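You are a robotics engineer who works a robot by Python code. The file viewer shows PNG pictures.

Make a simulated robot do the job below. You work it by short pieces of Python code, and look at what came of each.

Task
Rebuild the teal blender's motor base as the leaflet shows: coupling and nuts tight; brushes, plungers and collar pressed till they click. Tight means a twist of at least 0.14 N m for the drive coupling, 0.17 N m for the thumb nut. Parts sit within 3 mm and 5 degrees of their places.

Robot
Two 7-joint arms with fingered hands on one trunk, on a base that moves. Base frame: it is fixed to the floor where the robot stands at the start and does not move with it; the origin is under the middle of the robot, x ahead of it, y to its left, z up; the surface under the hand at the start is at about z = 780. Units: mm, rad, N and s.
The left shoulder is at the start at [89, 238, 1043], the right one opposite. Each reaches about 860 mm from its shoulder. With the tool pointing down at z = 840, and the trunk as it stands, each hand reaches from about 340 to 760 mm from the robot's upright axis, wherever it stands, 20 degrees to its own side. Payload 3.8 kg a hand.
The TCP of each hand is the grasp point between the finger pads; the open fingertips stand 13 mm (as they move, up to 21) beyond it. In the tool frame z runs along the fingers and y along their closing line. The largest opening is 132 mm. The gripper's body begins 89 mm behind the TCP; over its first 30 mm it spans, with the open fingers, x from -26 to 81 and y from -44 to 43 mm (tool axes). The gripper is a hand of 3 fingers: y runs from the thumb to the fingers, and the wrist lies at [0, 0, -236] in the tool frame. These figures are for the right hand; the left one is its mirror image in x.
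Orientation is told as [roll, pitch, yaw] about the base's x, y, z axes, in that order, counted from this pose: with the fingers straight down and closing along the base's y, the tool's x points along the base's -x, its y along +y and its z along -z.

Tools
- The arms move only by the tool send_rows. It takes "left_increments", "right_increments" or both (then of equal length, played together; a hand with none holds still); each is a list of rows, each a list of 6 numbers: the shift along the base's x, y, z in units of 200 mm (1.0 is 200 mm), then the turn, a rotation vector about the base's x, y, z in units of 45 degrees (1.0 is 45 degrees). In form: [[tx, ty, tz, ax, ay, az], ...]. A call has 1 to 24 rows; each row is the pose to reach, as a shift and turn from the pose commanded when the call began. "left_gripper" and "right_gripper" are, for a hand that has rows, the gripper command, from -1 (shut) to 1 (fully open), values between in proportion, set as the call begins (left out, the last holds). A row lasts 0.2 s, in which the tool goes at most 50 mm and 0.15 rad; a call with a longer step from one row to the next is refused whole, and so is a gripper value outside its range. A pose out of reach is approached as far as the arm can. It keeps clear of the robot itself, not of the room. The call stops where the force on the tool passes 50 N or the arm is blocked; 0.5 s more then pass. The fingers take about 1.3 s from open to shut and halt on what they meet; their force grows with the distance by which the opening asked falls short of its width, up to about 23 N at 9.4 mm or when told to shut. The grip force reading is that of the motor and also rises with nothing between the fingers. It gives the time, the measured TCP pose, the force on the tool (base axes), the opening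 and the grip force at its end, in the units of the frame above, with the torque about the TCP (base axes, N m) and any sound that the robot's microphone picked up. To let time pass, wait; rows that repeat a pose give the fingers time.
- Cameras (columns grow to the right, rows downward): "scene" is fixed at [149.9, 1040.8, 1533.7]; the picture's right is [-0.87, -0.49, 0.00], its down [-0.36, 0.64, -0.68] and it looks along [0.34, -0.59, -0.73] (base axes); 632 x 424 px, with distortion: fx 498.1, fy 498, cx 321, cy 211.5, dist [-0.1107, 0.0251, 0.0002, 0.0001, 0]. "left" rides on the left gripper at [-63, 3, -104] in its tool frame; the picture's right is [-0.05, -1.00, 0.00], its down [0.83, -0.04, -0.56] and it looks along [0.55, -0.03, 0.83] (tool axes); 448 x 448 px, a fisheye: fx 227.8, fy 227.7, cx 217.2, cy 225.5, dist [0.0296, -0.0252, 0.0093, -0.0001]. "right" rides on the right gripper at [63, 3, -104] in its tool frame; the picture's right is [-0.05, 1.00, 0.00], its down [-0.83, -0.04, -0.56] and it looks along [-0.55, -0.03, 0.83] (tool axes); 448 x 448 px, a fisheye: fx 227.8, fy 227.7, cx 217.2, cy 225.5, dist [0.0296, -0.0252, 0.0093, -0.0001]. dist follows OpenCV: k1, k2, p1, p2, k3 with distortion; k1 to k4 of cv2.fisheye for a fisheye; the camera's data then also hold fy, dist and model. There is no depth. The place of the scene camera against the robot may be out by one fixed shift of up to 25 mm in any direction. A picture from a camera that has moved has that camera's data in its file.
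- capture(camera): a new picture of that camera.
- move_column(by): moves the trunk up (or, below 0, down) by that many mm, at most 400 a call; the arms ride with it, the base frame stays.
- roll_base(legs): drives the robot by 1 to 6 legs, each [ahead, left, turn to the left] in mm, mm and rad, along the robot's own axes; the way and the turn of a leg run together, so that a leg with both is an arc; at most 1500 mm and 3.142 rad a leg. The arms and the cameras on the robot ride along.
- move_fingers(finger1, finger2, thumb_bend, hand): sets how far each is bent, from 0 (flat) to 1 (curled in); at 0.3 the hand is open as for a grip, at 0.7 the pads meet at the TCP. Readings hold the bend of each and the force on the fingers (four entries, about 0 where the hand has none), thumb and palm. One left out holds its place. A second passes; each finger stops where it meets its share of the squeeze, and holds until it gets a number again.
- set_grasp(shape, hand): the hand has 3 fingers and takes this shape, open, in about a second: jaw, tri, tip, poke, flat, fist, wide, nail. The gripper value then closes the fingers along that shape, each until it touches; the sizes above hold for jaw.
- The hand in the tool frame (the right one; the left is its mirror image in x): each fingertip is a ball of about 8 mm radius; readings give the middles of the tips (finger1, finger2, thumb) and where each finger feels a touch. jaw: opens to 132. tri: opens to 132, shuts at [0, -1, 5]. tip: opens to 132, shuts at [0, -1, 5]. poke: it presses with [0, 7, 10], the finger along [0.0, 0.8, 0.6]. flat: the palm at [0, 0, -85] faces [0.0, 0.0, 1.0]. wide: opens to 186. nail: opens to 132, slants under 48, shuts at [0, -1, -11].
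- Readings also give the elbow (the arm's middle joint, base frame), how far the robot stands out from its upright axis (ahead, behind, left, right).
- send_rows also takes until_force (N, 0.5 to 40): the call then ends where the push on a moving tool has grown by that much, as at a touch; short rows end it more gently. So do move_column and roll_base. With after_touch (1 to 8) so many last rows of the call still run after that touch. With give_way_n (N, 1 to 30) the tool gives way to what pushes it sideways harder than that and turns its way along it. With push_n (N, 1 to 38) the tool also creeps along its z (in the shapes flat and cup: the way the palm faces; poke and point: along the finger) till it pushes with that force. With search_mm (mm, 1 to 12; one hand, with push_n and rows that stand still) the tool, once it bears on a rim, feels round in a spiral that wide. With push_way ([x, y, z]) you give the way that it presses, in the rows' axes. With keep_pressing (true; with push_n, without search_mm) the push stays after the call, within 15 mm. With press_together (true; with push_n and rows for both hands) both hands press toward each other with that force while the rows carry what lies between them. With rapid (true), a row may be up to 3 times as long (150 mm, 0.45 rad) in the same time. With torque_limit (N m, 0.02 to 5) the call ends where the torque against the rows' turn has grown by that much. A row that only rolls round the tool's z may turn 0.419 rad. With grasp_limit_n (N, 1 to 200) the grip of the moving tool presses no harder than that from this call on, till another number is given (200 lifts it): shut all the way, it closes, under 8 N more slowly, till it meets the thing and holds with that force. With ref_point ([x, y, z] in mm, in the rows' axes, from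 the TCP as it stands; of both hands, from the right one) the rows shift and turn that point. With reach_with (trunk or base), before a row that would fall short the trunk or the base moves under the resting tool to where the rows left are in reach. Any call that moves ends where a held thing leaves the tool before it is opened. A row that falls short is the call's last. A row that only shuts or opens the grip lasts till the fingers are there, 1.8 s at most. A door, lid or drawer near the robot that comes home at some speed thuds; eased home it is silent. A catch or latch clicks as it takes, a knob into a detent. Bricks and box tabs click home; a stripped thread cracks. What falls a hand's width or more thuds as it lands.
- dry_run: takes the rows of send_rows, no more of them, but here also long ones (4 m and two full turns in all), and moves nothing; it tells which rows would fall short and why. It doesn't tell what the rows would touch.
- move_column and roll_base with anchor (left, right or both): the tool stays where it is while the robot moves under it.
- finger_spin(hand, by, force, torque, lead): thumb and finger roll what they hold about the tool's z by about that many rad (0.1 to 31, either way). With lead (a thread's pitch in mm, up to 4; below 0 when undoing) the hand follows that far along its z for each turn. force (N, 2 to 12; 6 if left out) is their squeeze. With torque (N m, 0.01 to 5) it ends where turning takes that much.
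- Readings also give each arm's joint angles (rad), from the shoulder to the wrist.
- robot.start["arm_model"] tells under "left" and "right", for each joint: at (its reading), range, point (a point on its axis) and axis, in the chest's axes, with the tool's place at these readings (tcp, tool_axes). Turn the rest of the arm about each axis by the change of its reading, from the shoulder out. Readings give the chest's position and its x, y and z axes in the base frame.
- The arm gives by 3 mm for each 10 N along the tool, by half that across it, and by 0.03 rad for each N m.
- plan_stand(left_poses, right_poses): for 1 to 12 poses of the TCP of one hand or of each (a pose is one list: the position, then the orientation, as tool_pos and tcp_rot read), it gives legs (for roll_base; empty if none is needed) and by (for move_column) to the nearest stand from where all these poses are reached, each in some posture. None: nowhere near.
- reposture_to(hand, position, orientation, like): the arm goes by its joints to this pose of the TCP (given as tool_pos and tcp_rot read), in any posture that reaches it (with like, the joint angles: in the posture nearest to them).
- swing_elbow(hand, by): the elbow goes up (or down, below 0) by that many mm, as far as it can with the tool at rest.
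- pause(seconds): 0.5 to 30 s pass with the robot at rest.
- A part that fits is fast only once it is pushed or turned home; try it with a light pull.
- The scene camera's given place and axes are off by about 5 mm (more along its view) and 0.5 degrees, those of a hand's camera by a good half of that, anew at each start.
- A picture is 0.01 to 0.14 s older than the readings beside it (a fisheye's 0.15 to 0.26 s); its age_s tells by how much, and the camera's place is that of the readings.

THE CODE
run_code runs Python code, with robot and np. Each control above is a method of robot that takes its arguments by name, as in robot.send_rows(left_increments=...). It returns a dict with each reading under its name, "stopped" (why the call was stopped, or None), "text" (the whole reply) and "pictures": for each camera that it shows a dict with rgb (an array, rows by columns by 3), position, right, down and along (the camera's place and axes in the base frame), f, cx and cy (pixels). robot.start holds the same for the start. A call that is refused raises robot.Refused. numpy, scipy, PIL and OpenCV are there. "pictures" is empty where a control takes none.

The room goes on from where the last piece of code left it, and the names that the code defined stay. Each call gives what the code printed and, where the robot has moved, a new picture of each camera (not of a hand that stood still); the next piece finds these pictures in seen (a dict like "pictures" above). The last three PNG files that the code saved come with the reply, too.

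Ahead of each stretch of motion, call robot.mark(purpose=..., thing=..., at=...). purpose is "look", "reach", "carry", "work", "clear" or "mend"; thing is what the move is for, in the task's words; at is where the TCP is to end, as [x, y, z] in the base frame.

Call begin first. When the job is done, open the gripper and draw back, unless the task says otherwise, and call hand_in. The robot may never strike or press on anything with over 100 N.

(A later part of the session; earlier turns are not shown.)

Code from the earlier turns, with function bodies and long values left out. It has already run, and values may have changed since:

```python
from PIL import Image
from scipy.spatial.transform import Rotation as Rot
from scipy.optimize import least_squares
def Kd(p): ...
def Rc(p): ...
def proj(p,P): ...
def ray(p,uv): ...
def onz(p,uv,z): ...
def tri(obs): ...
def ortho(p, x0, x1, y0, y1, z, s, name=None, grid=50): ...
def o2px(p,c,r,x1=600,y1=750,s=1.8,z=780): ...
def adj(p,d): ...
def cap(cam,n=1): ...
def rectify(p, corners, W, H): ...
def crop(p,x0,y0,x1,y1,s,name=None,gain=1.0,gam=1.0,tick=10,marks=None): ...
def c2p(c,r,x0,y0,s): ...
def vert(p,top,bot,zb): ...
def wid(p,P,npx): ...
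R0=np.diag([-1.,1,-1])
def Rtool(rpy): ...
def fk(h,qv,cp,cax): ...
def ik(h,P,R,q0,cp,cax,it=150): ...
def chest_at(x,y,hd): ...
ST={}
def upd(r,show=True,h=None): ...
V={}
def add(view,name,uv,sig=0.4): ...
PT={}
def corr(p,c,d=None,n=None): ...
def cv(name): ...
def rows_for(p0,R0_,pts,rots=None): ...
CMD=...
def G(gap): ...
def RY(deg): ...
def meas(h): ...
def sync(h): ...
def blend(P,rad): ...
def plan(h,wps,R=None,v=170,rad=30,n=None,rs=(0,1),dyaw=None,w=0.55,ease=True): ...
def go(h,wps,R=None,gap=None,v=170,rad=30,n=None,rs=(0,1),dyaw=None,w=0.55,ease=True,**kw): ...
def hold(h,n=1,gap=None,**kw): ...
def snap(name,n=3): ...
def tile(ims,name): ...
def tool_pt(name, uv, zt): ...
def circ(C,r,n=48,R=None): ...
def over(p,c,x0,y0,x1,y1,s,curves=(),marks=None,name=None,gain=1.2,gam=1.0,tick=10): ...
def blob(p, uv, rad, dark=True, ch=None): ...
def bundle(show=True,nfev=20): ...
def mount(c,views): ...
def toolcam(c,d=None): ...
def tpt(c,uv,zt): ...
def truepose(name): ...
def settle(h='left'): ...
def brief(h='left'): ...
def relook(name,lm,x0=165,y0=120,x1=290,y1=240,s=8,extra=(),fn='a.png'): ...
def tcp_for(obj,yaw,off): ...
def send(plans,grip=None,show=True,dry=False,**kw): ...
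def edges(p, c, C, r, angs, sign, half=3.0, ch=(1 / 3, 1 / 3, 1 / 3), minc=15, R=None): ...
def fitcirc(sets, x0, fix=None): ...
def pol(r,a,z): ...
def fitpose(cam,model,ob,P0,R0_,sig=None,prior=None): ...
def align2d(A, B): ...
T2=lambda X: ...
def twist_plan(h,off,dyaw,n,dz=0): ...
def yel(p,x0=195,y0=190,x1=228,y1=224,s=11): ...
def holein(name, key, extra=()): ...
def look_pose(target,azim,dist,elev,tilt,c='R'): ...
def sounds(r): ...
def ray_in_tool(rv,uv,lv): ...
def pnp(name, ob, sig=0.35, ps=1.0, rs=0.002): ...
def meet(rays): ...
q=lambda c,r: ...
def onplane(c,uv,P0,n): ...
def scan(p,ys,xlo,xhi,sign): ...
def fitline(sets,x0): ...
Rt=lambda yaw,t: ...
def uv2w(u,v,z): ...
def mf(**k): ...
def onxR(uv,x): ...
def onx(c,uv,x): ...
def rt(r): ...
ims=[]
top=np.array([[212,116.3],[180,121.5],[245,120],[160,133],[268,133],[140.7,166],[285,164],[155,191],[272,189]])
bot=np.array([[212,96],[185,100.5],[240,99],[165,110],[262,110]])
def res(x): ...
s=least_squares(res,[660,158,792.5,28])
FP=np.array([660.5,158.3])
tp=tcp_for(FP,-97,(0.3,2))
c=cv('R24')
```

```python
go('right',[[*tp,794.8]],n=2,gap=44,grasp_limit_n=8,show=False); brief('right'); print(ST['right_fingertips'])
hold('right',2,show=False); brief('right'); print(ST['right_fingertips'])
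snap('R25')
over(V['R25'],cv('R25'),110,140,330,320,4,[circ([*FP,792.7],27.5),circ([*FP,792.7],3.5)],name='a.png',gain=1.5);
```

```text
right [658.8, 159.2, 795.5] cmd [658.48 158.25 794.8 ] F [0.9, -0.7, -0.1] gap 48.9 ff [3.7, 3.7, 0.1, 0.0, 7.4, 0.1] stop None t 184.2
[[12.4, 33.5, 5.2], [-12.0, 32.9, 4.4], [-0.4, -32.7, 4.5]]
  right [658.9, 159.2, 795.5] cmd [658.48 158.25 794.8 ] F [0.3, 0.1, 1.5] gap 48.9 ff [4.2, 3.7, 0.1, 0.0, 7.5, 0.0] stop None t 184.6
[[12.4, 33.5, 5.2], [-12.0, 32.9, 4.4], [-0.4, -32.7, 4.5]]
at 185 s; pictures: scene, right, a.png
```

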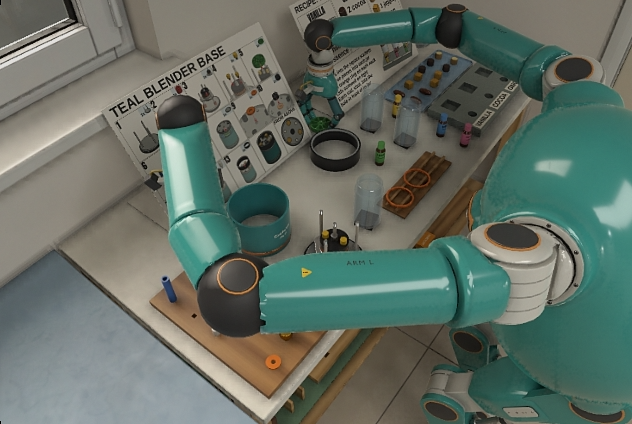

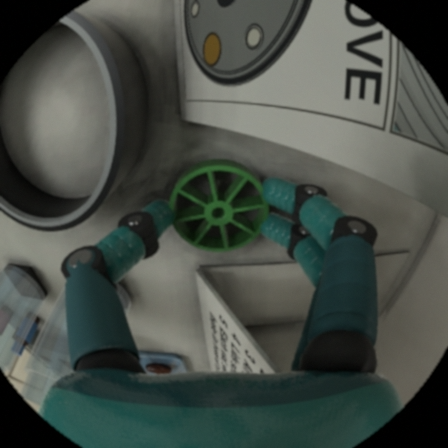

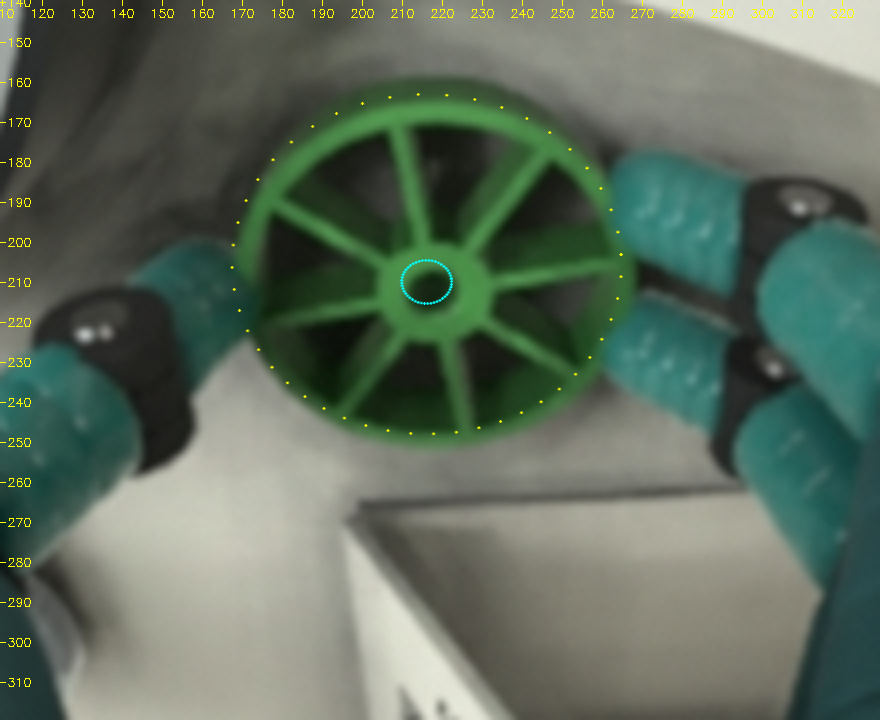

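```python
u,d=blob(V['R25'],(217.5,211.8),8,True,(0,1,0)); fo=tpt('R',[u],2.8)[0]; print(u,d,fo)
hv=tcp_for(PT['ntop'],-74.6,fo[:2])
robot.mark(purpose='carry',thing='green fan',at=[*hv,881.6])
go('right',[[*tp,850],[630,195,930],[500,440,936],[*hv,930],[*hv,920]],R=RY(-74.6),rs=(0.3,0.9),v=200,rad=40,show=False); brief('right')
settle(); snap('R26'); snap('L46'); print(V['R26']['tp'],ST['right_fingertips'])
Lm=np.array([PT[k] for k in ['At','Bt','Ct','ntop','cap1']])
over(V['R26'],cv('R26'),110,120,330,320,4,marks=Lm,name='a.png',gain=1.5);
u=proj(cv('L46'),PT['ntop'])[0].astype(int)
over(V['L46'],cv('L46'),u[0]-55,u[1]-50,u[0]+55,u[1]+50,8,marks=Lm,name='b.png',gain=1.3);
```

```text
[217.41 212.46] 11.0478123385998 [-0.5   1.15  2.8 ]
  right [418.5, 521.6, 919.1] cmd [419.66 520.86 920.  ] F [-0.7, -0.1, 0.0] gap 48.4 ff [3.7, 3.7, 0.0, 0.0, 7.4, 0.0] stop None t 188.5
[418.6 521.7 919.3] [[12.4, 33.5, 5.2], [-12.0, 32.9, 4.4], [-0.4, -32.7, 4.5]]
at 189 s; pictures: scene, right, a.png, b.png
```

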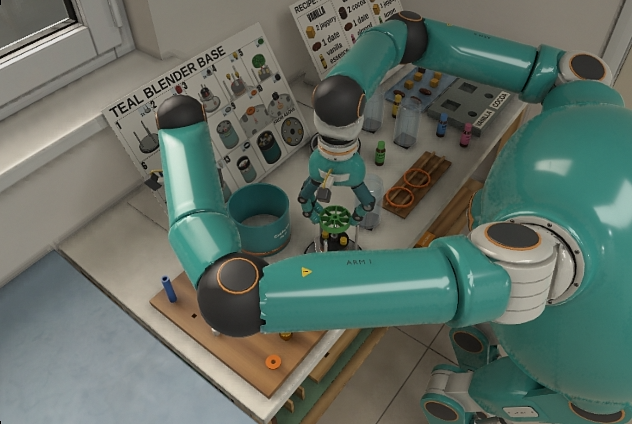

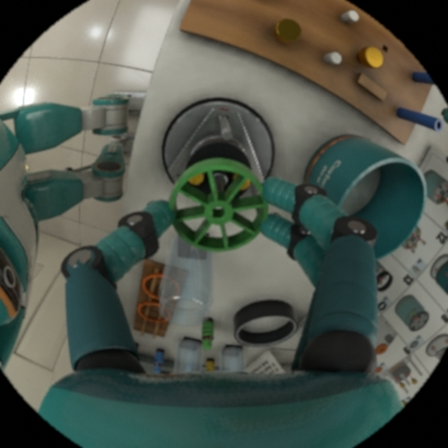

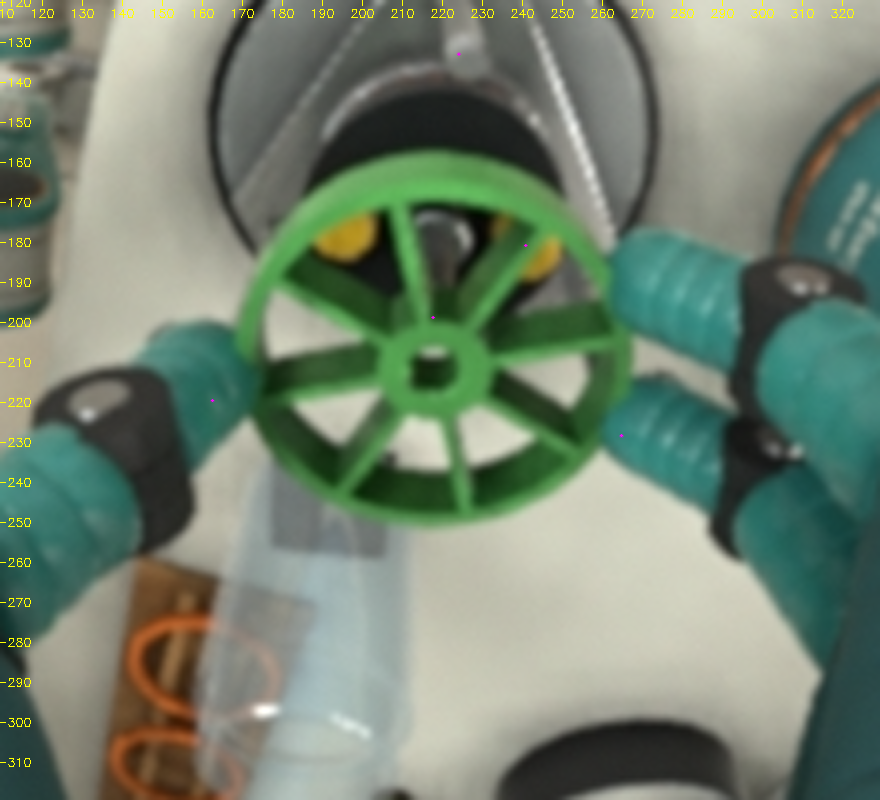

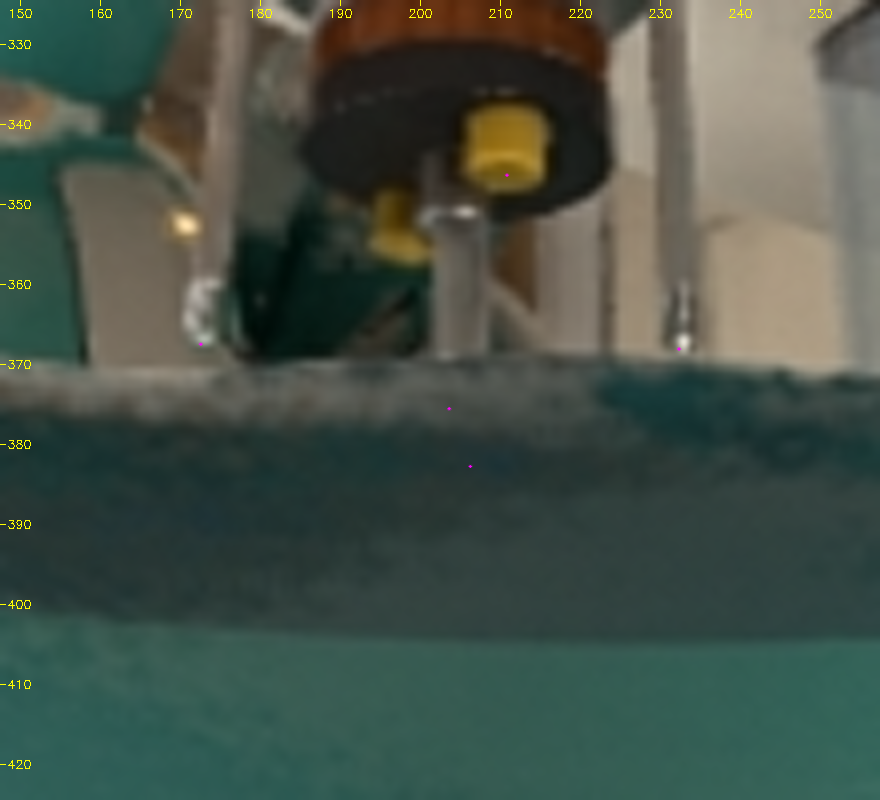

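```python
c=cv('R26'); B=np.array([420.5,520.6])
a=over(V['R26'],c,155,90,285,225,7,[circ([*B,800.5],54.6),circ([*PT['ntop'][:2],854.8],26),circ([*PT['ntop'][:2],867],5.3,24),circ(PT['Bt'],2.5,12),circ([*PT['nb1'][:2],865],5.5,16),circ([*PT['nb2'][:2],865],5.5,16)],gain=1.5)
Image.fromarray(a).save('a.png')
Lm=np.array([PT[k] for k in ['wh1','wh2','nut1','nut2','blue1','blue2']])
over(V['R26'],c,265,0,448,140,5,marks=Lm,name='b.png',gain=1.5);
```

```text
at 189 s; pictures: a.png, b.png
```

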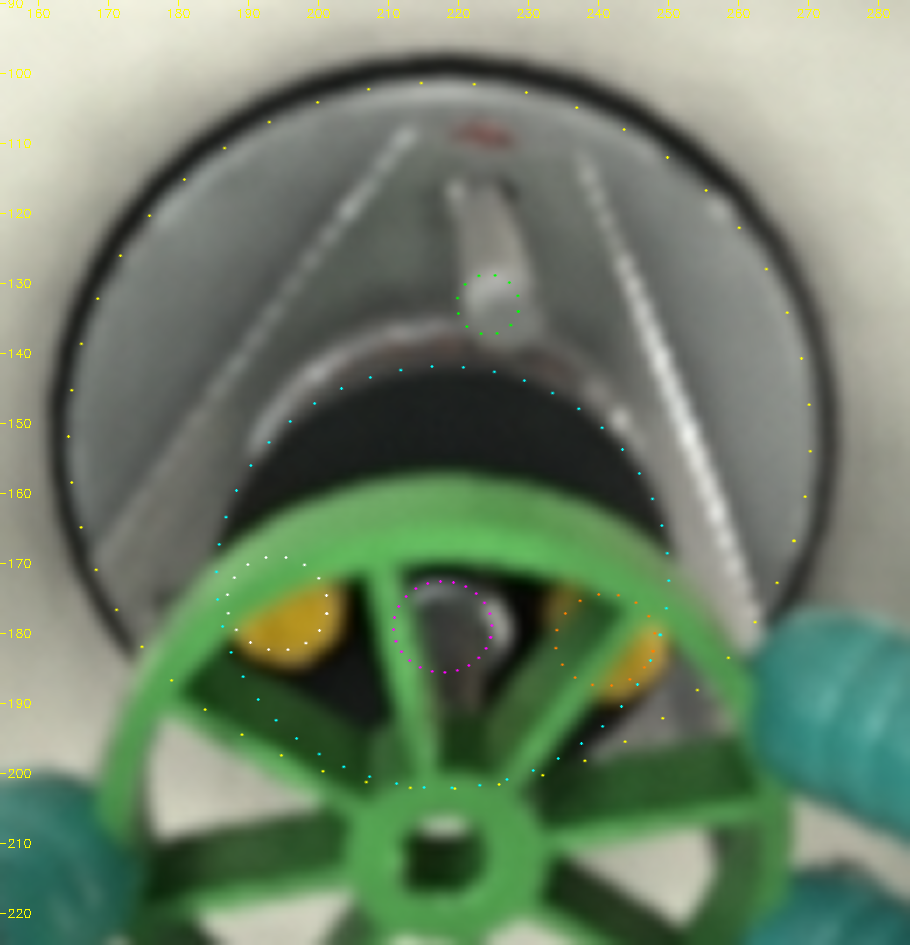

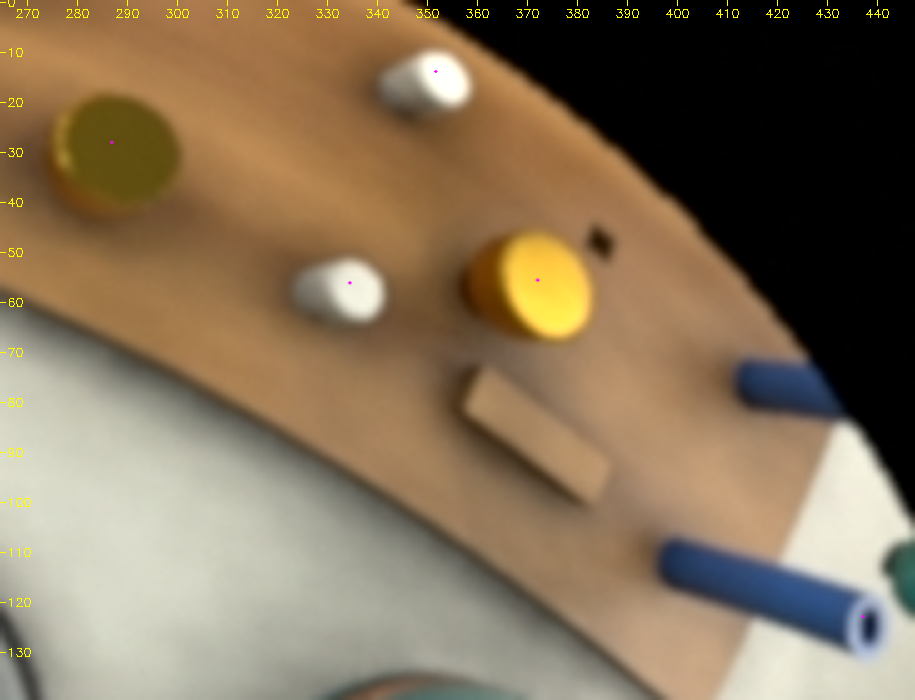

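```python
PT['shl']=np.r_[PT['ntop'][:2],867.]; PT['cap2']=np.r_[PT['nb2'][:2],864.8]
tpp,tR=pnp('R26',{'wh1':(335.7,57.6),'wh2':(352.5,15.2),'nut2':(288.5,29.3),'nut1':(373.5,56.4),'blue1':(438.2,124.3),'Bt':(226.3,134.6),'shl':(219.6,179.6),'cap2':(195.7,177.6)},sig=0.5)
print(tpp,Rot.from_matrix(tR@R0.T).as_euler('xyz',degrees=True))
p=V['R26']; k=toolcam('R')
# fan rim and hub in the tool frame
print(tpt('R',[[217.9,212.2]],2.8), tpt('R',[[217.9,212.2]],3.5))
hub=tpp+tR@np.r_[tpt('R',[[217.9,212.2]],2.8)[0][:2],14.6]; print(hub,PT['ntop']-hub)
c=cv('R26')
a=over(V['R26'],c,155,90,285,260,6,[circ([*B,800.5],54.6),circ([*PT['ntop'][:2],854.8],26),circ([*PT['ntop'][:2],867],5.3,24),circ(PT['Bt'],2.5,12),circ(hub+[0,0,11.8],28),circ(hub,28),circ(hub+[0,0,11.8],3.3,16),circ(hub,3.3,16)],gain=1.5,name='a.png')
```

```text
R26 pnp [-1.2   0.54 -0.17] [0.04 0.08 0.01] [ 0.1 -0.3  0.4 -0.2 -0.1 -0.2 -0.3  0.4 -0.3 -0.2  0.1  0.1 -0.2  0.8  0.1 -0.7]
[418.19 520.95 918.76] [ -0.06   0.25 -74.77]
[[-0.35  1.44  2.8 ]] [[-0.76  1.42  3.5 ]]
[419.64 521.05 904.16] [ 1.26 -0.36 -4.01]
at 189 s; pictures: a.png
```

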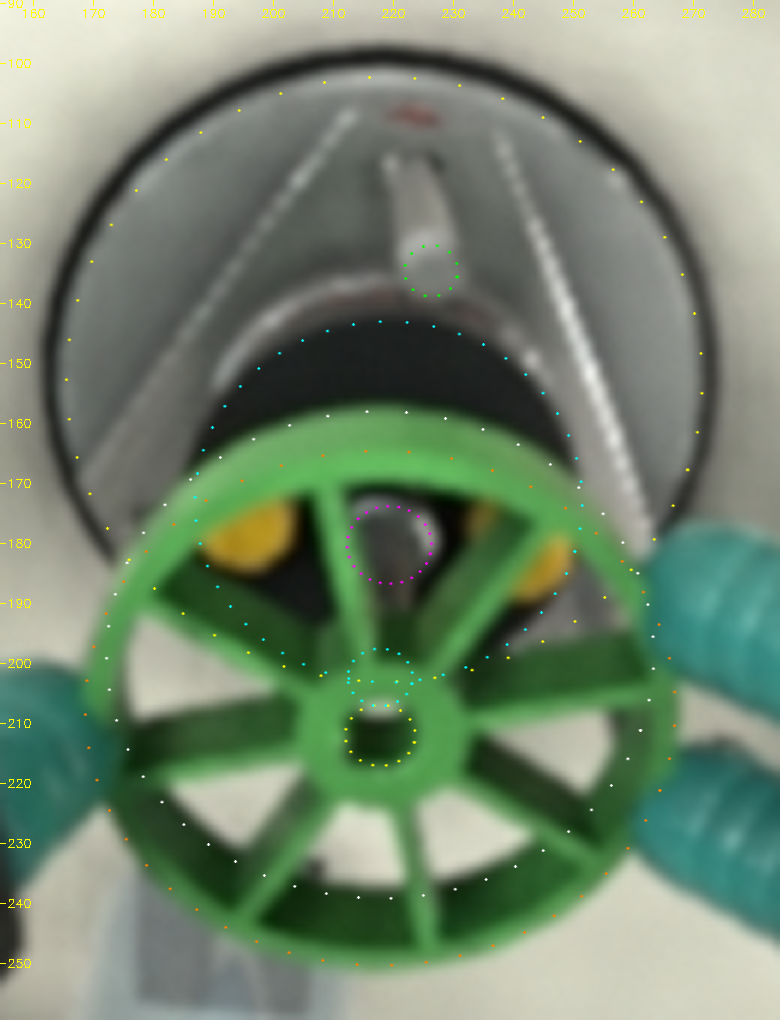

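```python
q=CMD['right'][0][:2]+[1.2,-0.2]
go('right',[[*q,918],[*q,905],[*q,880]],v=30,rad=1,until_force=3,show=False); brief('right'); print(ST['right_fingertips'])
settle(); snap('R27'); snap('L47'); print(V['R27']['tp'],ST['right_mean force'])
crop(V['R27'],110,120,330,320,4,name='a.png',gain=1.5);
u=proj(cv('L47'),PT['ntop'])[0].astype(int)
crop(V['L47'],u[0]-55,u[1]-70,u[0]+55,u[1]+10,8,name='b.png',gain=1.3);
```

```text
right [421.1, 519.2, 880.4] cmd [420.86 520.66 880.  ] F [0.6, -0.1, 1.0] gap 48.7 ff [3.9, 3.6, 0.0, 0.1, 7.8, 0.1] stop None t 191.3
[[11.7, 32.0, 4.8], [-12.0, 32.9, 4.4], [-0.4, -32.7, 4.5]]
[421.1 519.2 880.4] [-0.34, -0.4, 1.6]
at 192 s; pictures: scene, right, a.png, b.png
```

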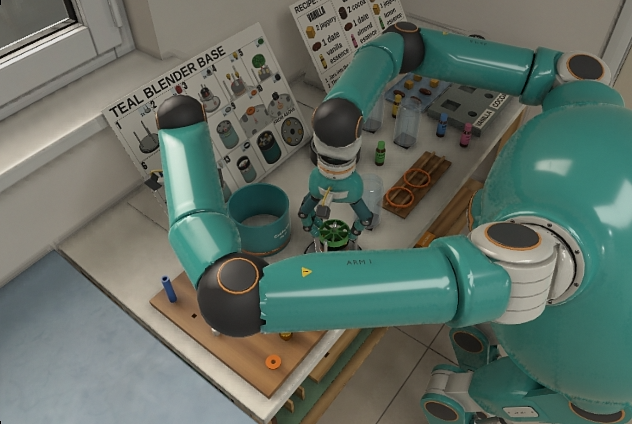

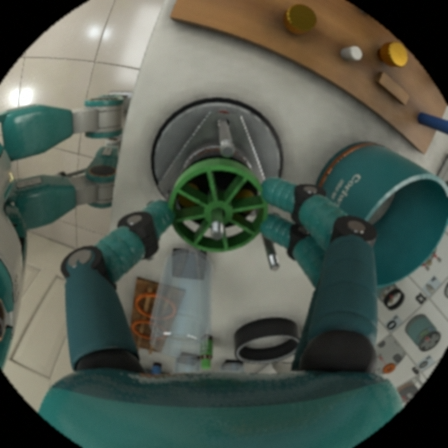

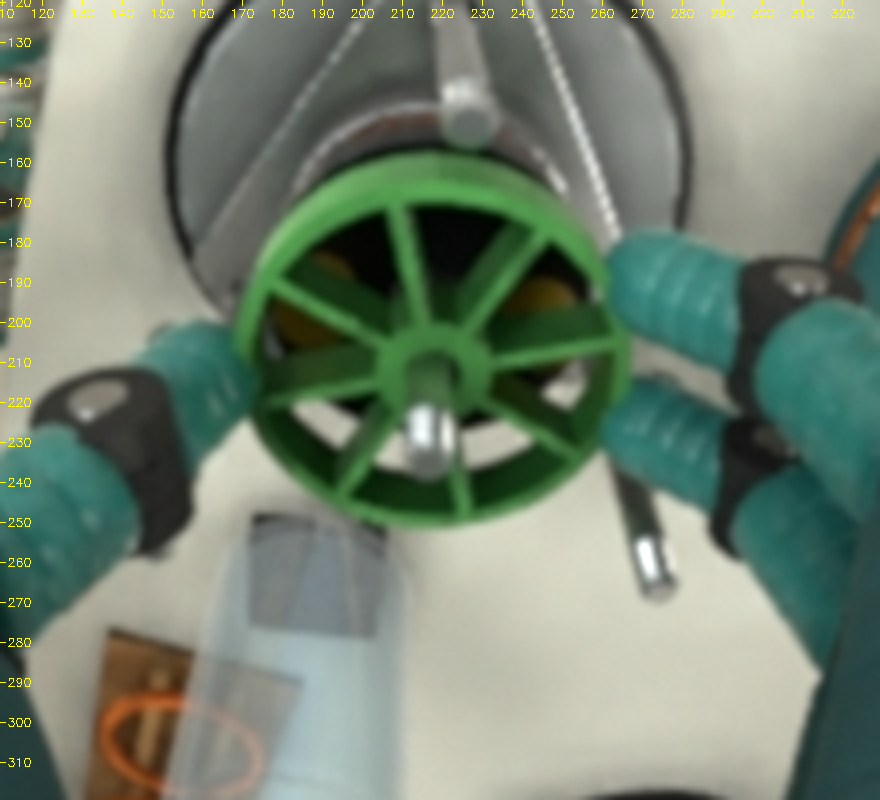

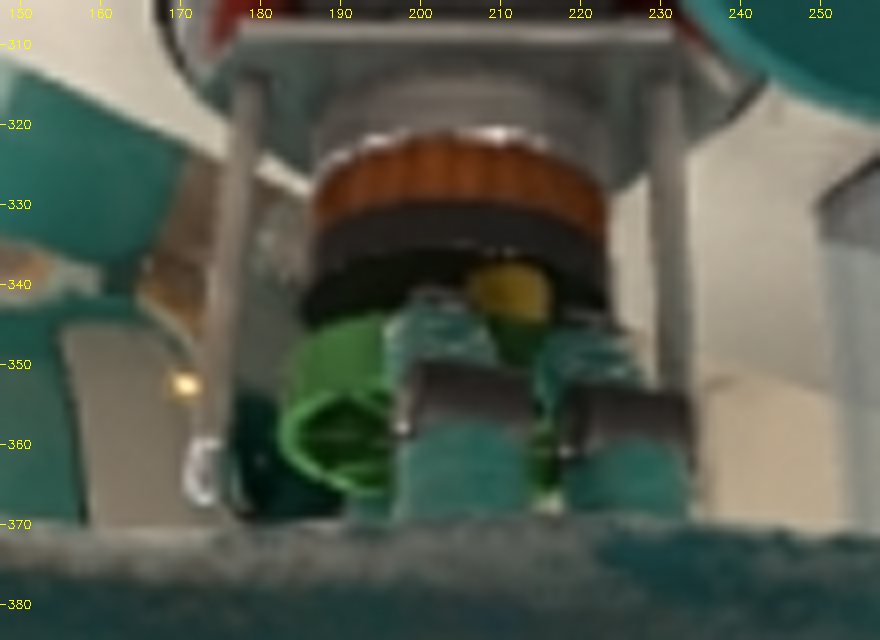

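```python
robot.mark(purpose='clear',thing='green fan',at=[470,270,950])
hold('right',3,gap=60,show=False); brief('right')
p0=CMD['right'][0]
t1=tcp_for(PT['blue1'],31,(0.3,4))
go('right',[[p0[0],p0[1],940],[470,270,950]],v=200,rad=25,show=False); brief('right')
robot.mark(purpose='reach',thing='blue tube 1',at=[*t1,857.5])
go('left',[[*t1,857.5]],v=60,until_force=3,show=False); brief('left')
settle(); snap('L48'); snap('S8')
over(V['L48'],cv('L48'),160,140,280,260,7,[circ(PT['blue1'],7.2,24),circ([*PT['blue1'][:2],794.3],7.2,24)],name='a.png',gain=1.3);
crop(V['S8'],290,195,380,270,9,name='b.png',gain=1.3);
```

```text
right [420.9, 520.7, 879.2] cmd [420.86 520.66 880.  ] F [-0.6, 0.1, 0.2] gap 59.3 ff [0.0, 0.0, 0.1, 0.0, 0.1, 0.1] stop None t 193.2
  right [469.7, 269.8, 949.8] cmd [470. 270. 950.] F [0.0, 0.9, -0.4] gap 59.4 ff [0.1, 0.0, 0.0, 0.1, 0.0, 0.0] stop None t 195.6
  left [616.7, 633.8, 858.1] cmd [616.39 634.72 857.5 ] F [0.0, -0.1, 1.4] gap 25.4 ff [0.0, 0.0, 0.0, 0.0, 0.0, 0.1] stop None t 197.1
at 198 s; pictures: scene, right, left, a.png, b.png
```

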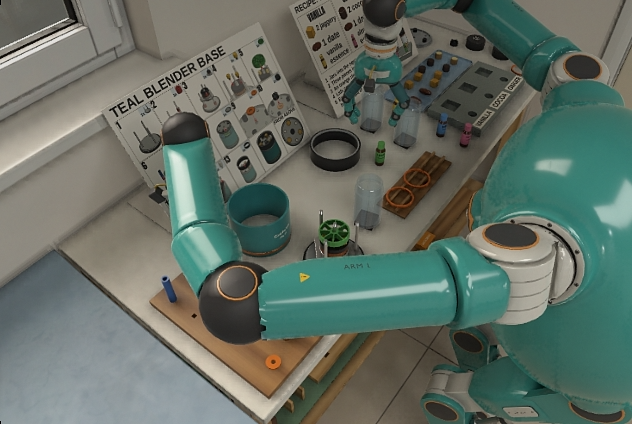

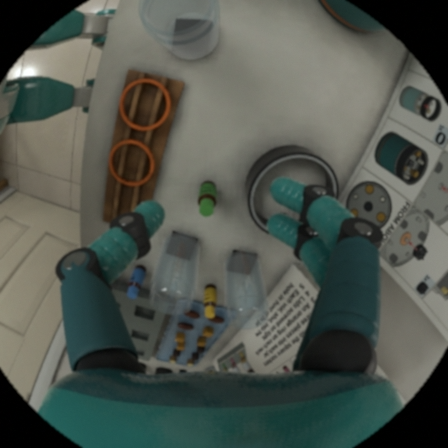

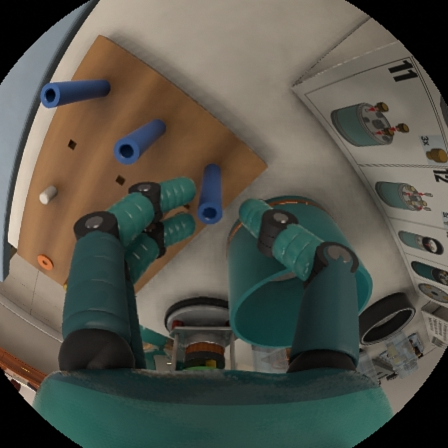

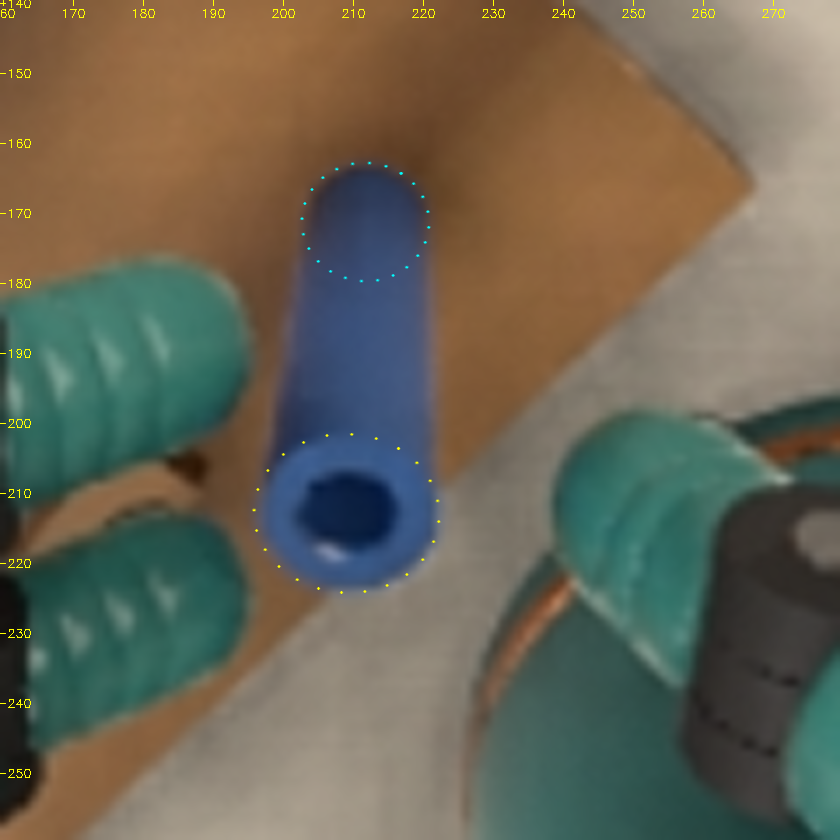

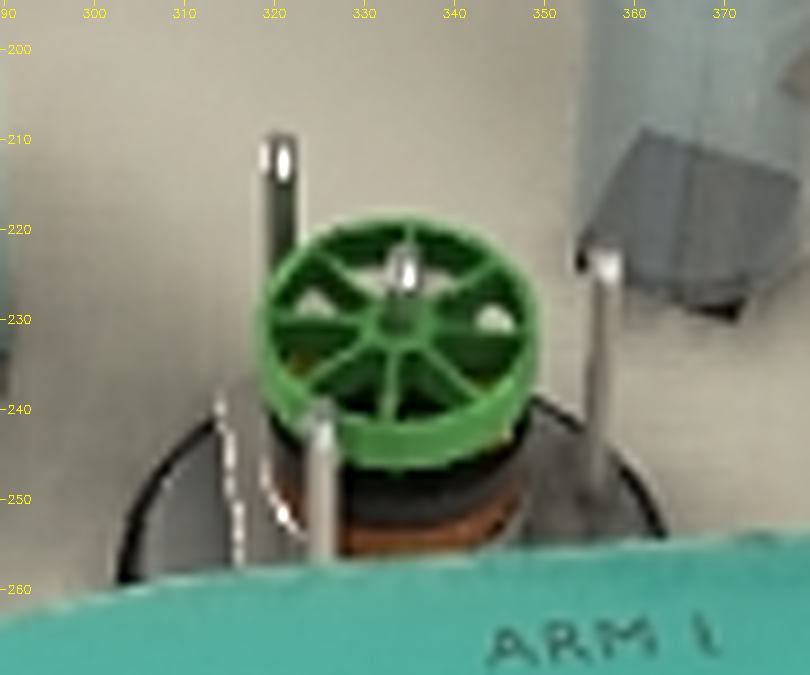

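```python
u,d=blob(V['L48'],(209.2,212.5),9,True); print(u,d,tpt('L',[u],-1.2))
hold('left',1,gap=0,grasp_limit_n=8,show=False); brief('left'); print(ST['left_fingertips'])
settle(); snap('L49'); brief('left')
u,d=blob(V['L49'],(209.2,212.5),9,True); print(u,d,tpt('L',[u],-1.2))
crop(V['L49'],160,140,280,260,7,name='a.png',gain=1.3);
hv=tcp_for(PT['Ct'],62.4,(0.3,4))
go('left',[[*t1,900],[560,600,975],[*hv,975],[*hv,965]],R=RY(62.4),dry=True)
```

```text
[209.36 212.48] 12.528453282578035 [[-1.32  4.78 -1.2 ]]
  left [616.6, 634.0, 858.1] cmd [616.39 634.72 857.5 ] F [-0.5, 0.4, 0.3] gap 5.0 ff [3.7, 2.8, 0.1, 0.0, 5.8, 0.1] stop None t 199.3
[[-11.7, 8.6, 4.6], [12.6, 9.5, 5.0], [0.4, -9.4, 2.9]]
  left [616.6, 633.9, 858.1] cmd [616.39 634.72 857.5 ] F [0.5, 0.3, 0.8] gap 5.1 ff [4.2, 2.8, 0.1, 0.1, 6.3, 0.0] stop None t 199.8
[210.6  214.61] 12.522806019148193 [[ 0.    4.05 -1.2 ]]
every row is in reach
left fingertips at the last pose, as now bent (base frame): [[390.0, 508.0, 960.0], [378.0, 487.0, 961.0], [401.0, 489.0, 962.0]]
at 200 s; pictures: scene, left, a.png
```

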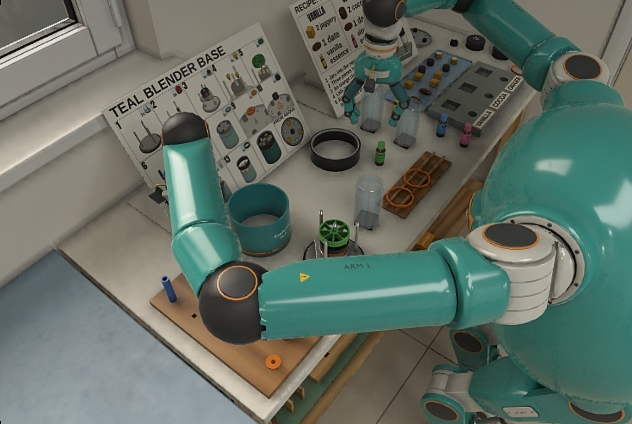

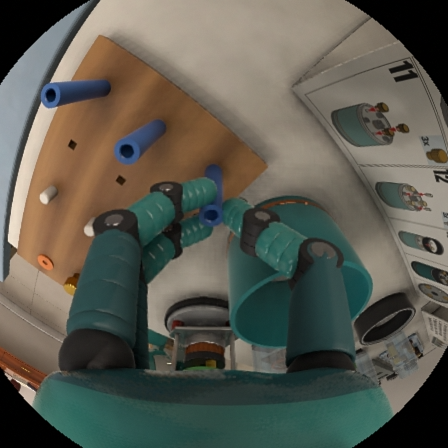

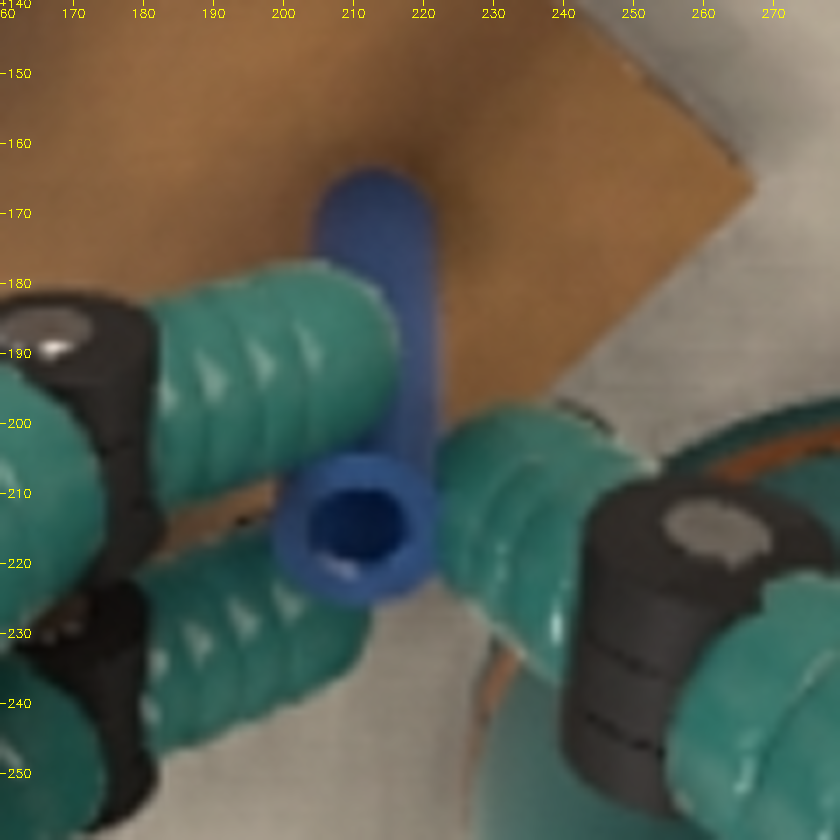

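```python
robot.mark(purpose='carry',thing='blue tube 1',at=[*hv,885])
go('left',[[*t1,925],[560,610,975],[*hv,978],[*hv,967]],R=RY(62.4),rs=(0.2,0.9),v=200,rad=35,show=False); brief('left')
settle(); snap('L50'); print(V['L50']['tp'],ST['left_fingertips'])
Lm=np.array([PT[k] for k in ['At','Bt','Ct','ntop']])
over(V['L50'],cv('L50'),150,90,290,240,6,marks=Lm,name='a.png',gain=1.3);
```

```text
left [391.9, 492.4, 968.2] cmd [391.35 494.54 967.  ] F [0.1, 0.1, -0.5] gap 5.4 ff [4.3, 2.9, 0.0, 0.0, 5.9, 0.0] stop None t 202.5
[392.  492.3 968.3] [[-11.7, 8.6, 4.6], [12.5, 9.6, 4.1], [0.4, -9.4, 2.9]]
at 203 s; pictures: scene, left, a.png
```

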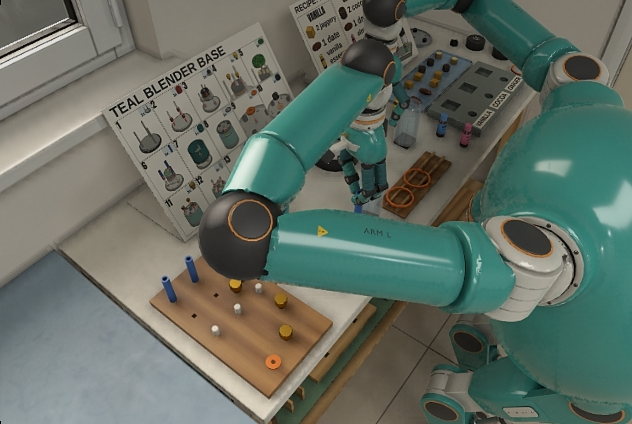

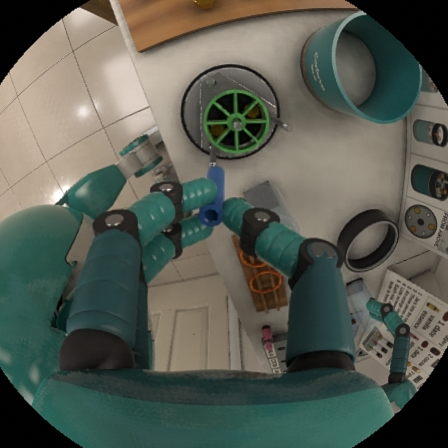

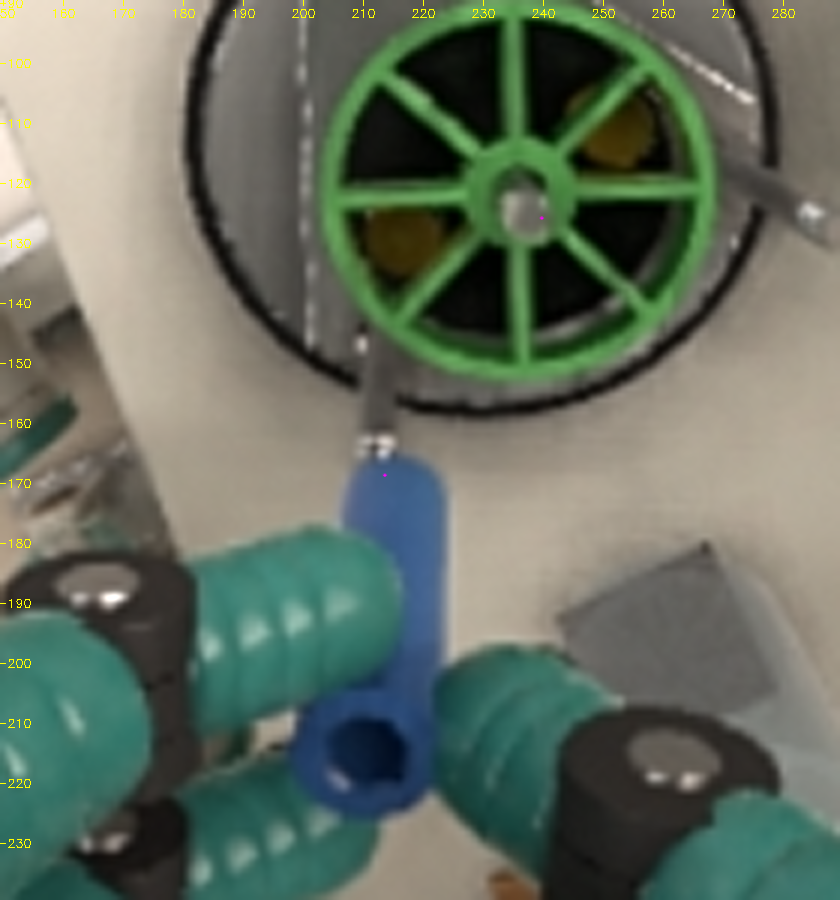

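```python
def tubeend(name,zt=63.3,r=6.9,show=None):
    p=V[name]; k=toolcam('L'); C=np.array([0,2.5,zt])
    for it in range(3):
        e=edges(p,k,C,r,np.arange(100,261,8),-1,4 if it==0 else 2.5,(-1,0,1),5)
        x,er=fitcirc([(k,e)],[*C,r],{2:zt,3:r}); C=x[:3]
    x2,e2=fitcirc([(k,e)],[*C,r],{2:zt})
    print('tube end (tool)',C.round(2),len(e),round(er,2),'free r',x2.round(2)); return C
Cb=tubeend('L50')
a=crop(V['L50'],200,65,300,180,9,gain=1.3,marks=proj(cv('L50'),Lm),name='a.png')
```

```text
tube end (tool) [ 0.82  2.13 63.3 ] 21 0.18 free r [ 0.76  2.13 63.3   6.85]
at 203 s; pictures: a.png
```

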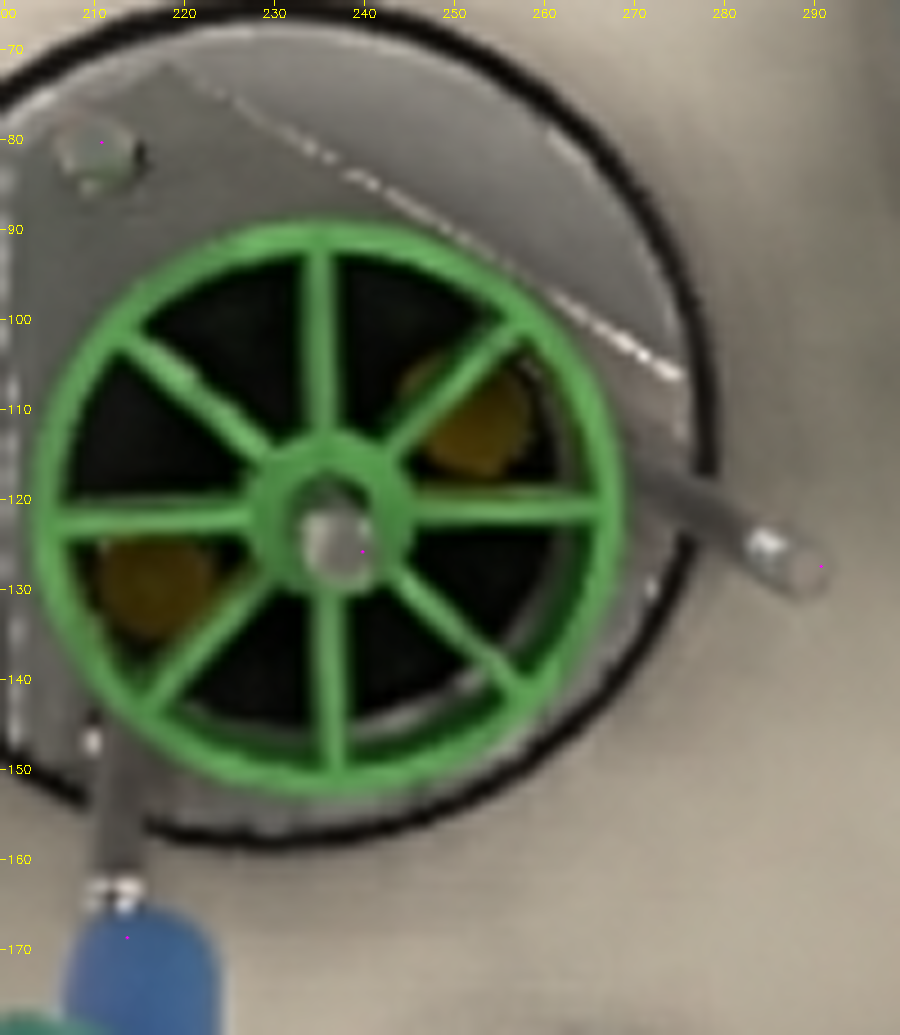

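```python
tpp,tR=pnp('L50',{'Bt':(209.6,80.6),'At':(288.8,127.8),'ntop':(237.6,126.0),'Ct':(212.2,169.0)},sig=0.5)
end=tpp+tR@Cb; top=tpp+tR@np.array([0,4.05,-1.2]); print(tpp,end,top,PT['Ct']-end)
d=(PT['Ct']-end)[:2]; q=CMD['left'][0][:2]+d
# at the bottom of the way the tube's top must be on the rod as well
q2=CMD['left'][0][:2]+(PT['Ct']-top)[:2]; print(q,q2)
go('left',[[*q,965],[*q,948]],v=30,rad=1,until_force=2.5,show=False); brief('left')
```

```text
L50 pnp [ 1.11 -0.2   0.39] [-0.01 -0.04  0.03] [-0.4  0.2  0.3 -0.2  0.5  0.1 -0.1 -0.1]
[391.54 493.48 968.43] [389.42 493.63 905.12] [387.95 495.37 969.62] [-1.76  2.49 -7.46]
[389.59 497.02] [391.06 495.29]
  left [390.1, 494.9, 947.8] cmd [389.59 497.02 948.  ] F [0.1, 0.0, -0.1] gap 5.4 ff [4.2, 2.9, 0.0, 0.0, 5.8, 0.0] stop None t 204.4
at 204 s; pictures: scene, left
```

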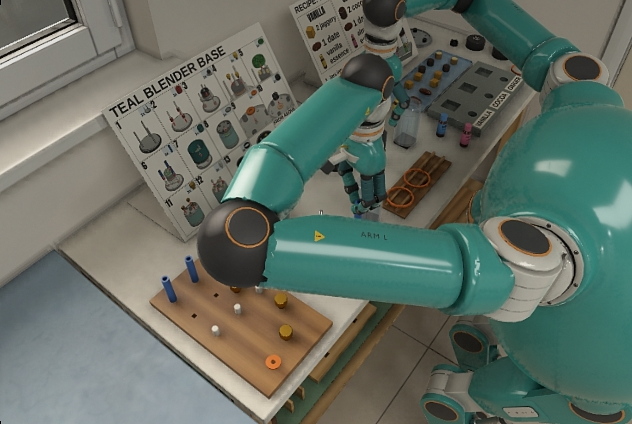

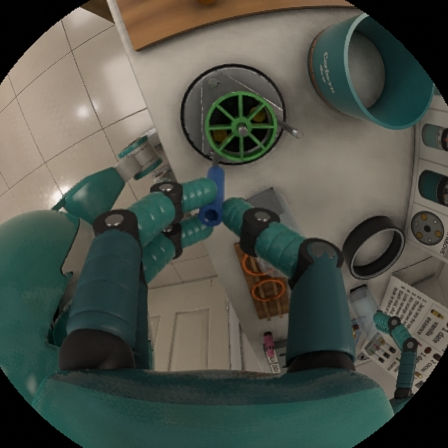

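```python
go('left',[[*q2,895]],v=90,show=False); brief('left')
go('left',[[*q2,880.5]],v=30,until_force=2.5,show=False); brief('left'); print(ST['left_fingertips'])
settle(); snap('L51'); print(V['L51']['tp'],ST['left_mean force'])
crop(V['L51'],140,100,320,270,5,name='a.png',gain=1.3);
```

```text
left [390.1, 494.2, 894.0] cmd [391.06 495.29 895.  ] F [0.1, 1.4, -0.7] gap 5.4 ff [4.5, 3.1, 0.1, 0.1, 5.9, 0.0] stop None t 205.7
  left [391.4, 494.9, 880.5] cmd [391.06 495.29 880.5 ] F [-1.7, -0.4, 0.4] gap 5.2 ff [6.3, 3.0, 0.0, 0.0, 6.0, 0.0] stop None t 206.8
[[-11.7, 8.6, 4.6], [11.3, 10.1, 5.0], [0.4, -9.4, 2.9]]
[391.4 494.9 880.5] [-1.69, -0.35, 0.87]
at 207 s; pictures: scene, left, a.png
```

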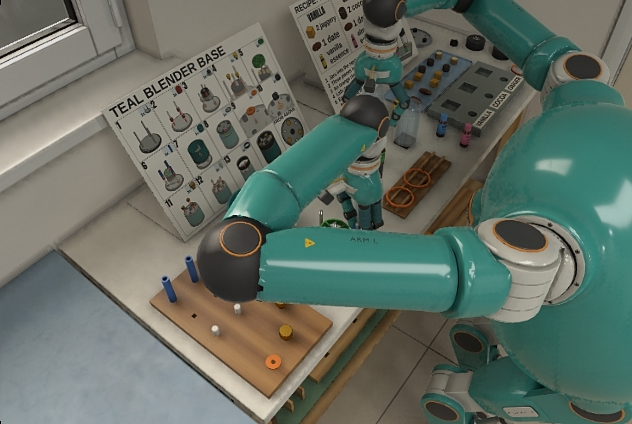

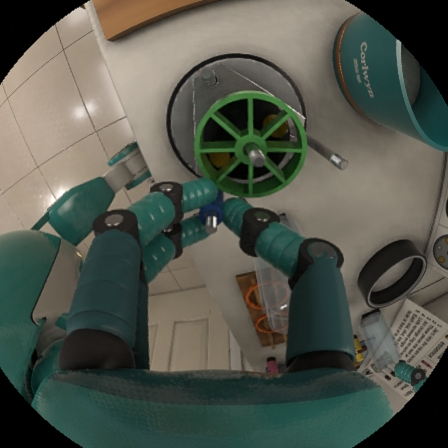

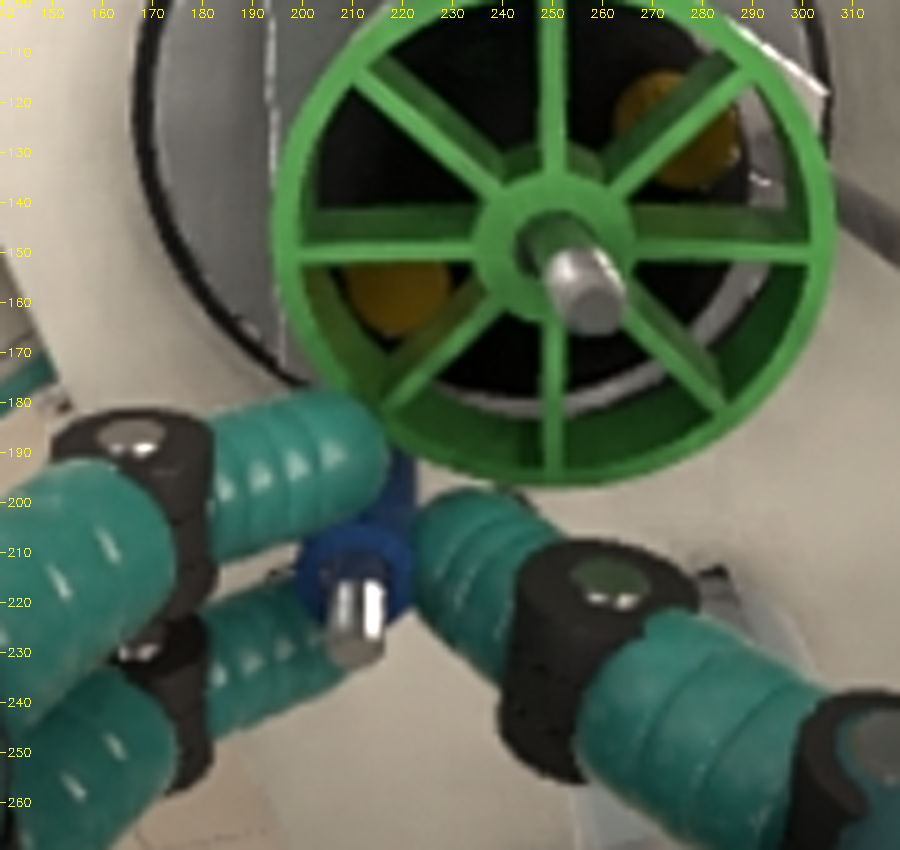

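```python
robot.mark(purpose='clear',thing='blue tube 1',at=[*q2,925])
hold('left',2,gap=24,show=False); brief('left')
t2=tcp_for(PT['blue2'],66,(0.3,4))
robot.mark(purpose='reach',thing='blue tube 2',at=[*t2,857.5])
go('left',[[*q2,930],[*t2,915],[*t2,880],[*t2,857.5]],R=RY(66),rs=(0.2,0.8),v=200,rad=22,show=False); brief('left')
settle(); snap('L52')
u,d=blob(V['L52'],(209.2,212.5),9,True); print(u,d,tpt('L',[u],-1.2))
over(V['L52'],cv('L52'),160,140,280,260,7,[circ(PT['blue2'],7.2,24),circ([*PT['blue2'][:2],794.3],7.2,24)],name='a.png',gain=1.3);
```

```text
left [391.9, 495.0, 880.2] cmd [391.06 495.29 880.5 ] F [0.1, 0.3, -0.2] gap 25.6 ff [0.0, 0.0, 0.1, 0.0, 0.0, 0.0] stop None t 208.7
  left [626.1, 691.5, 856.4] cmd [625.09 691.18 857.5 ] F [0.6, 0.1, 0.0] gap 25.2 ff [0.1, 0.0, 0.0, 0.1, 0.0, 0.0] stop None t 211.7
[211.23 215.57] 12.120961032706324 [[ 0.6   3.68 -1.2 ]]
at 212 s; pictures: scene, left, a.png
```

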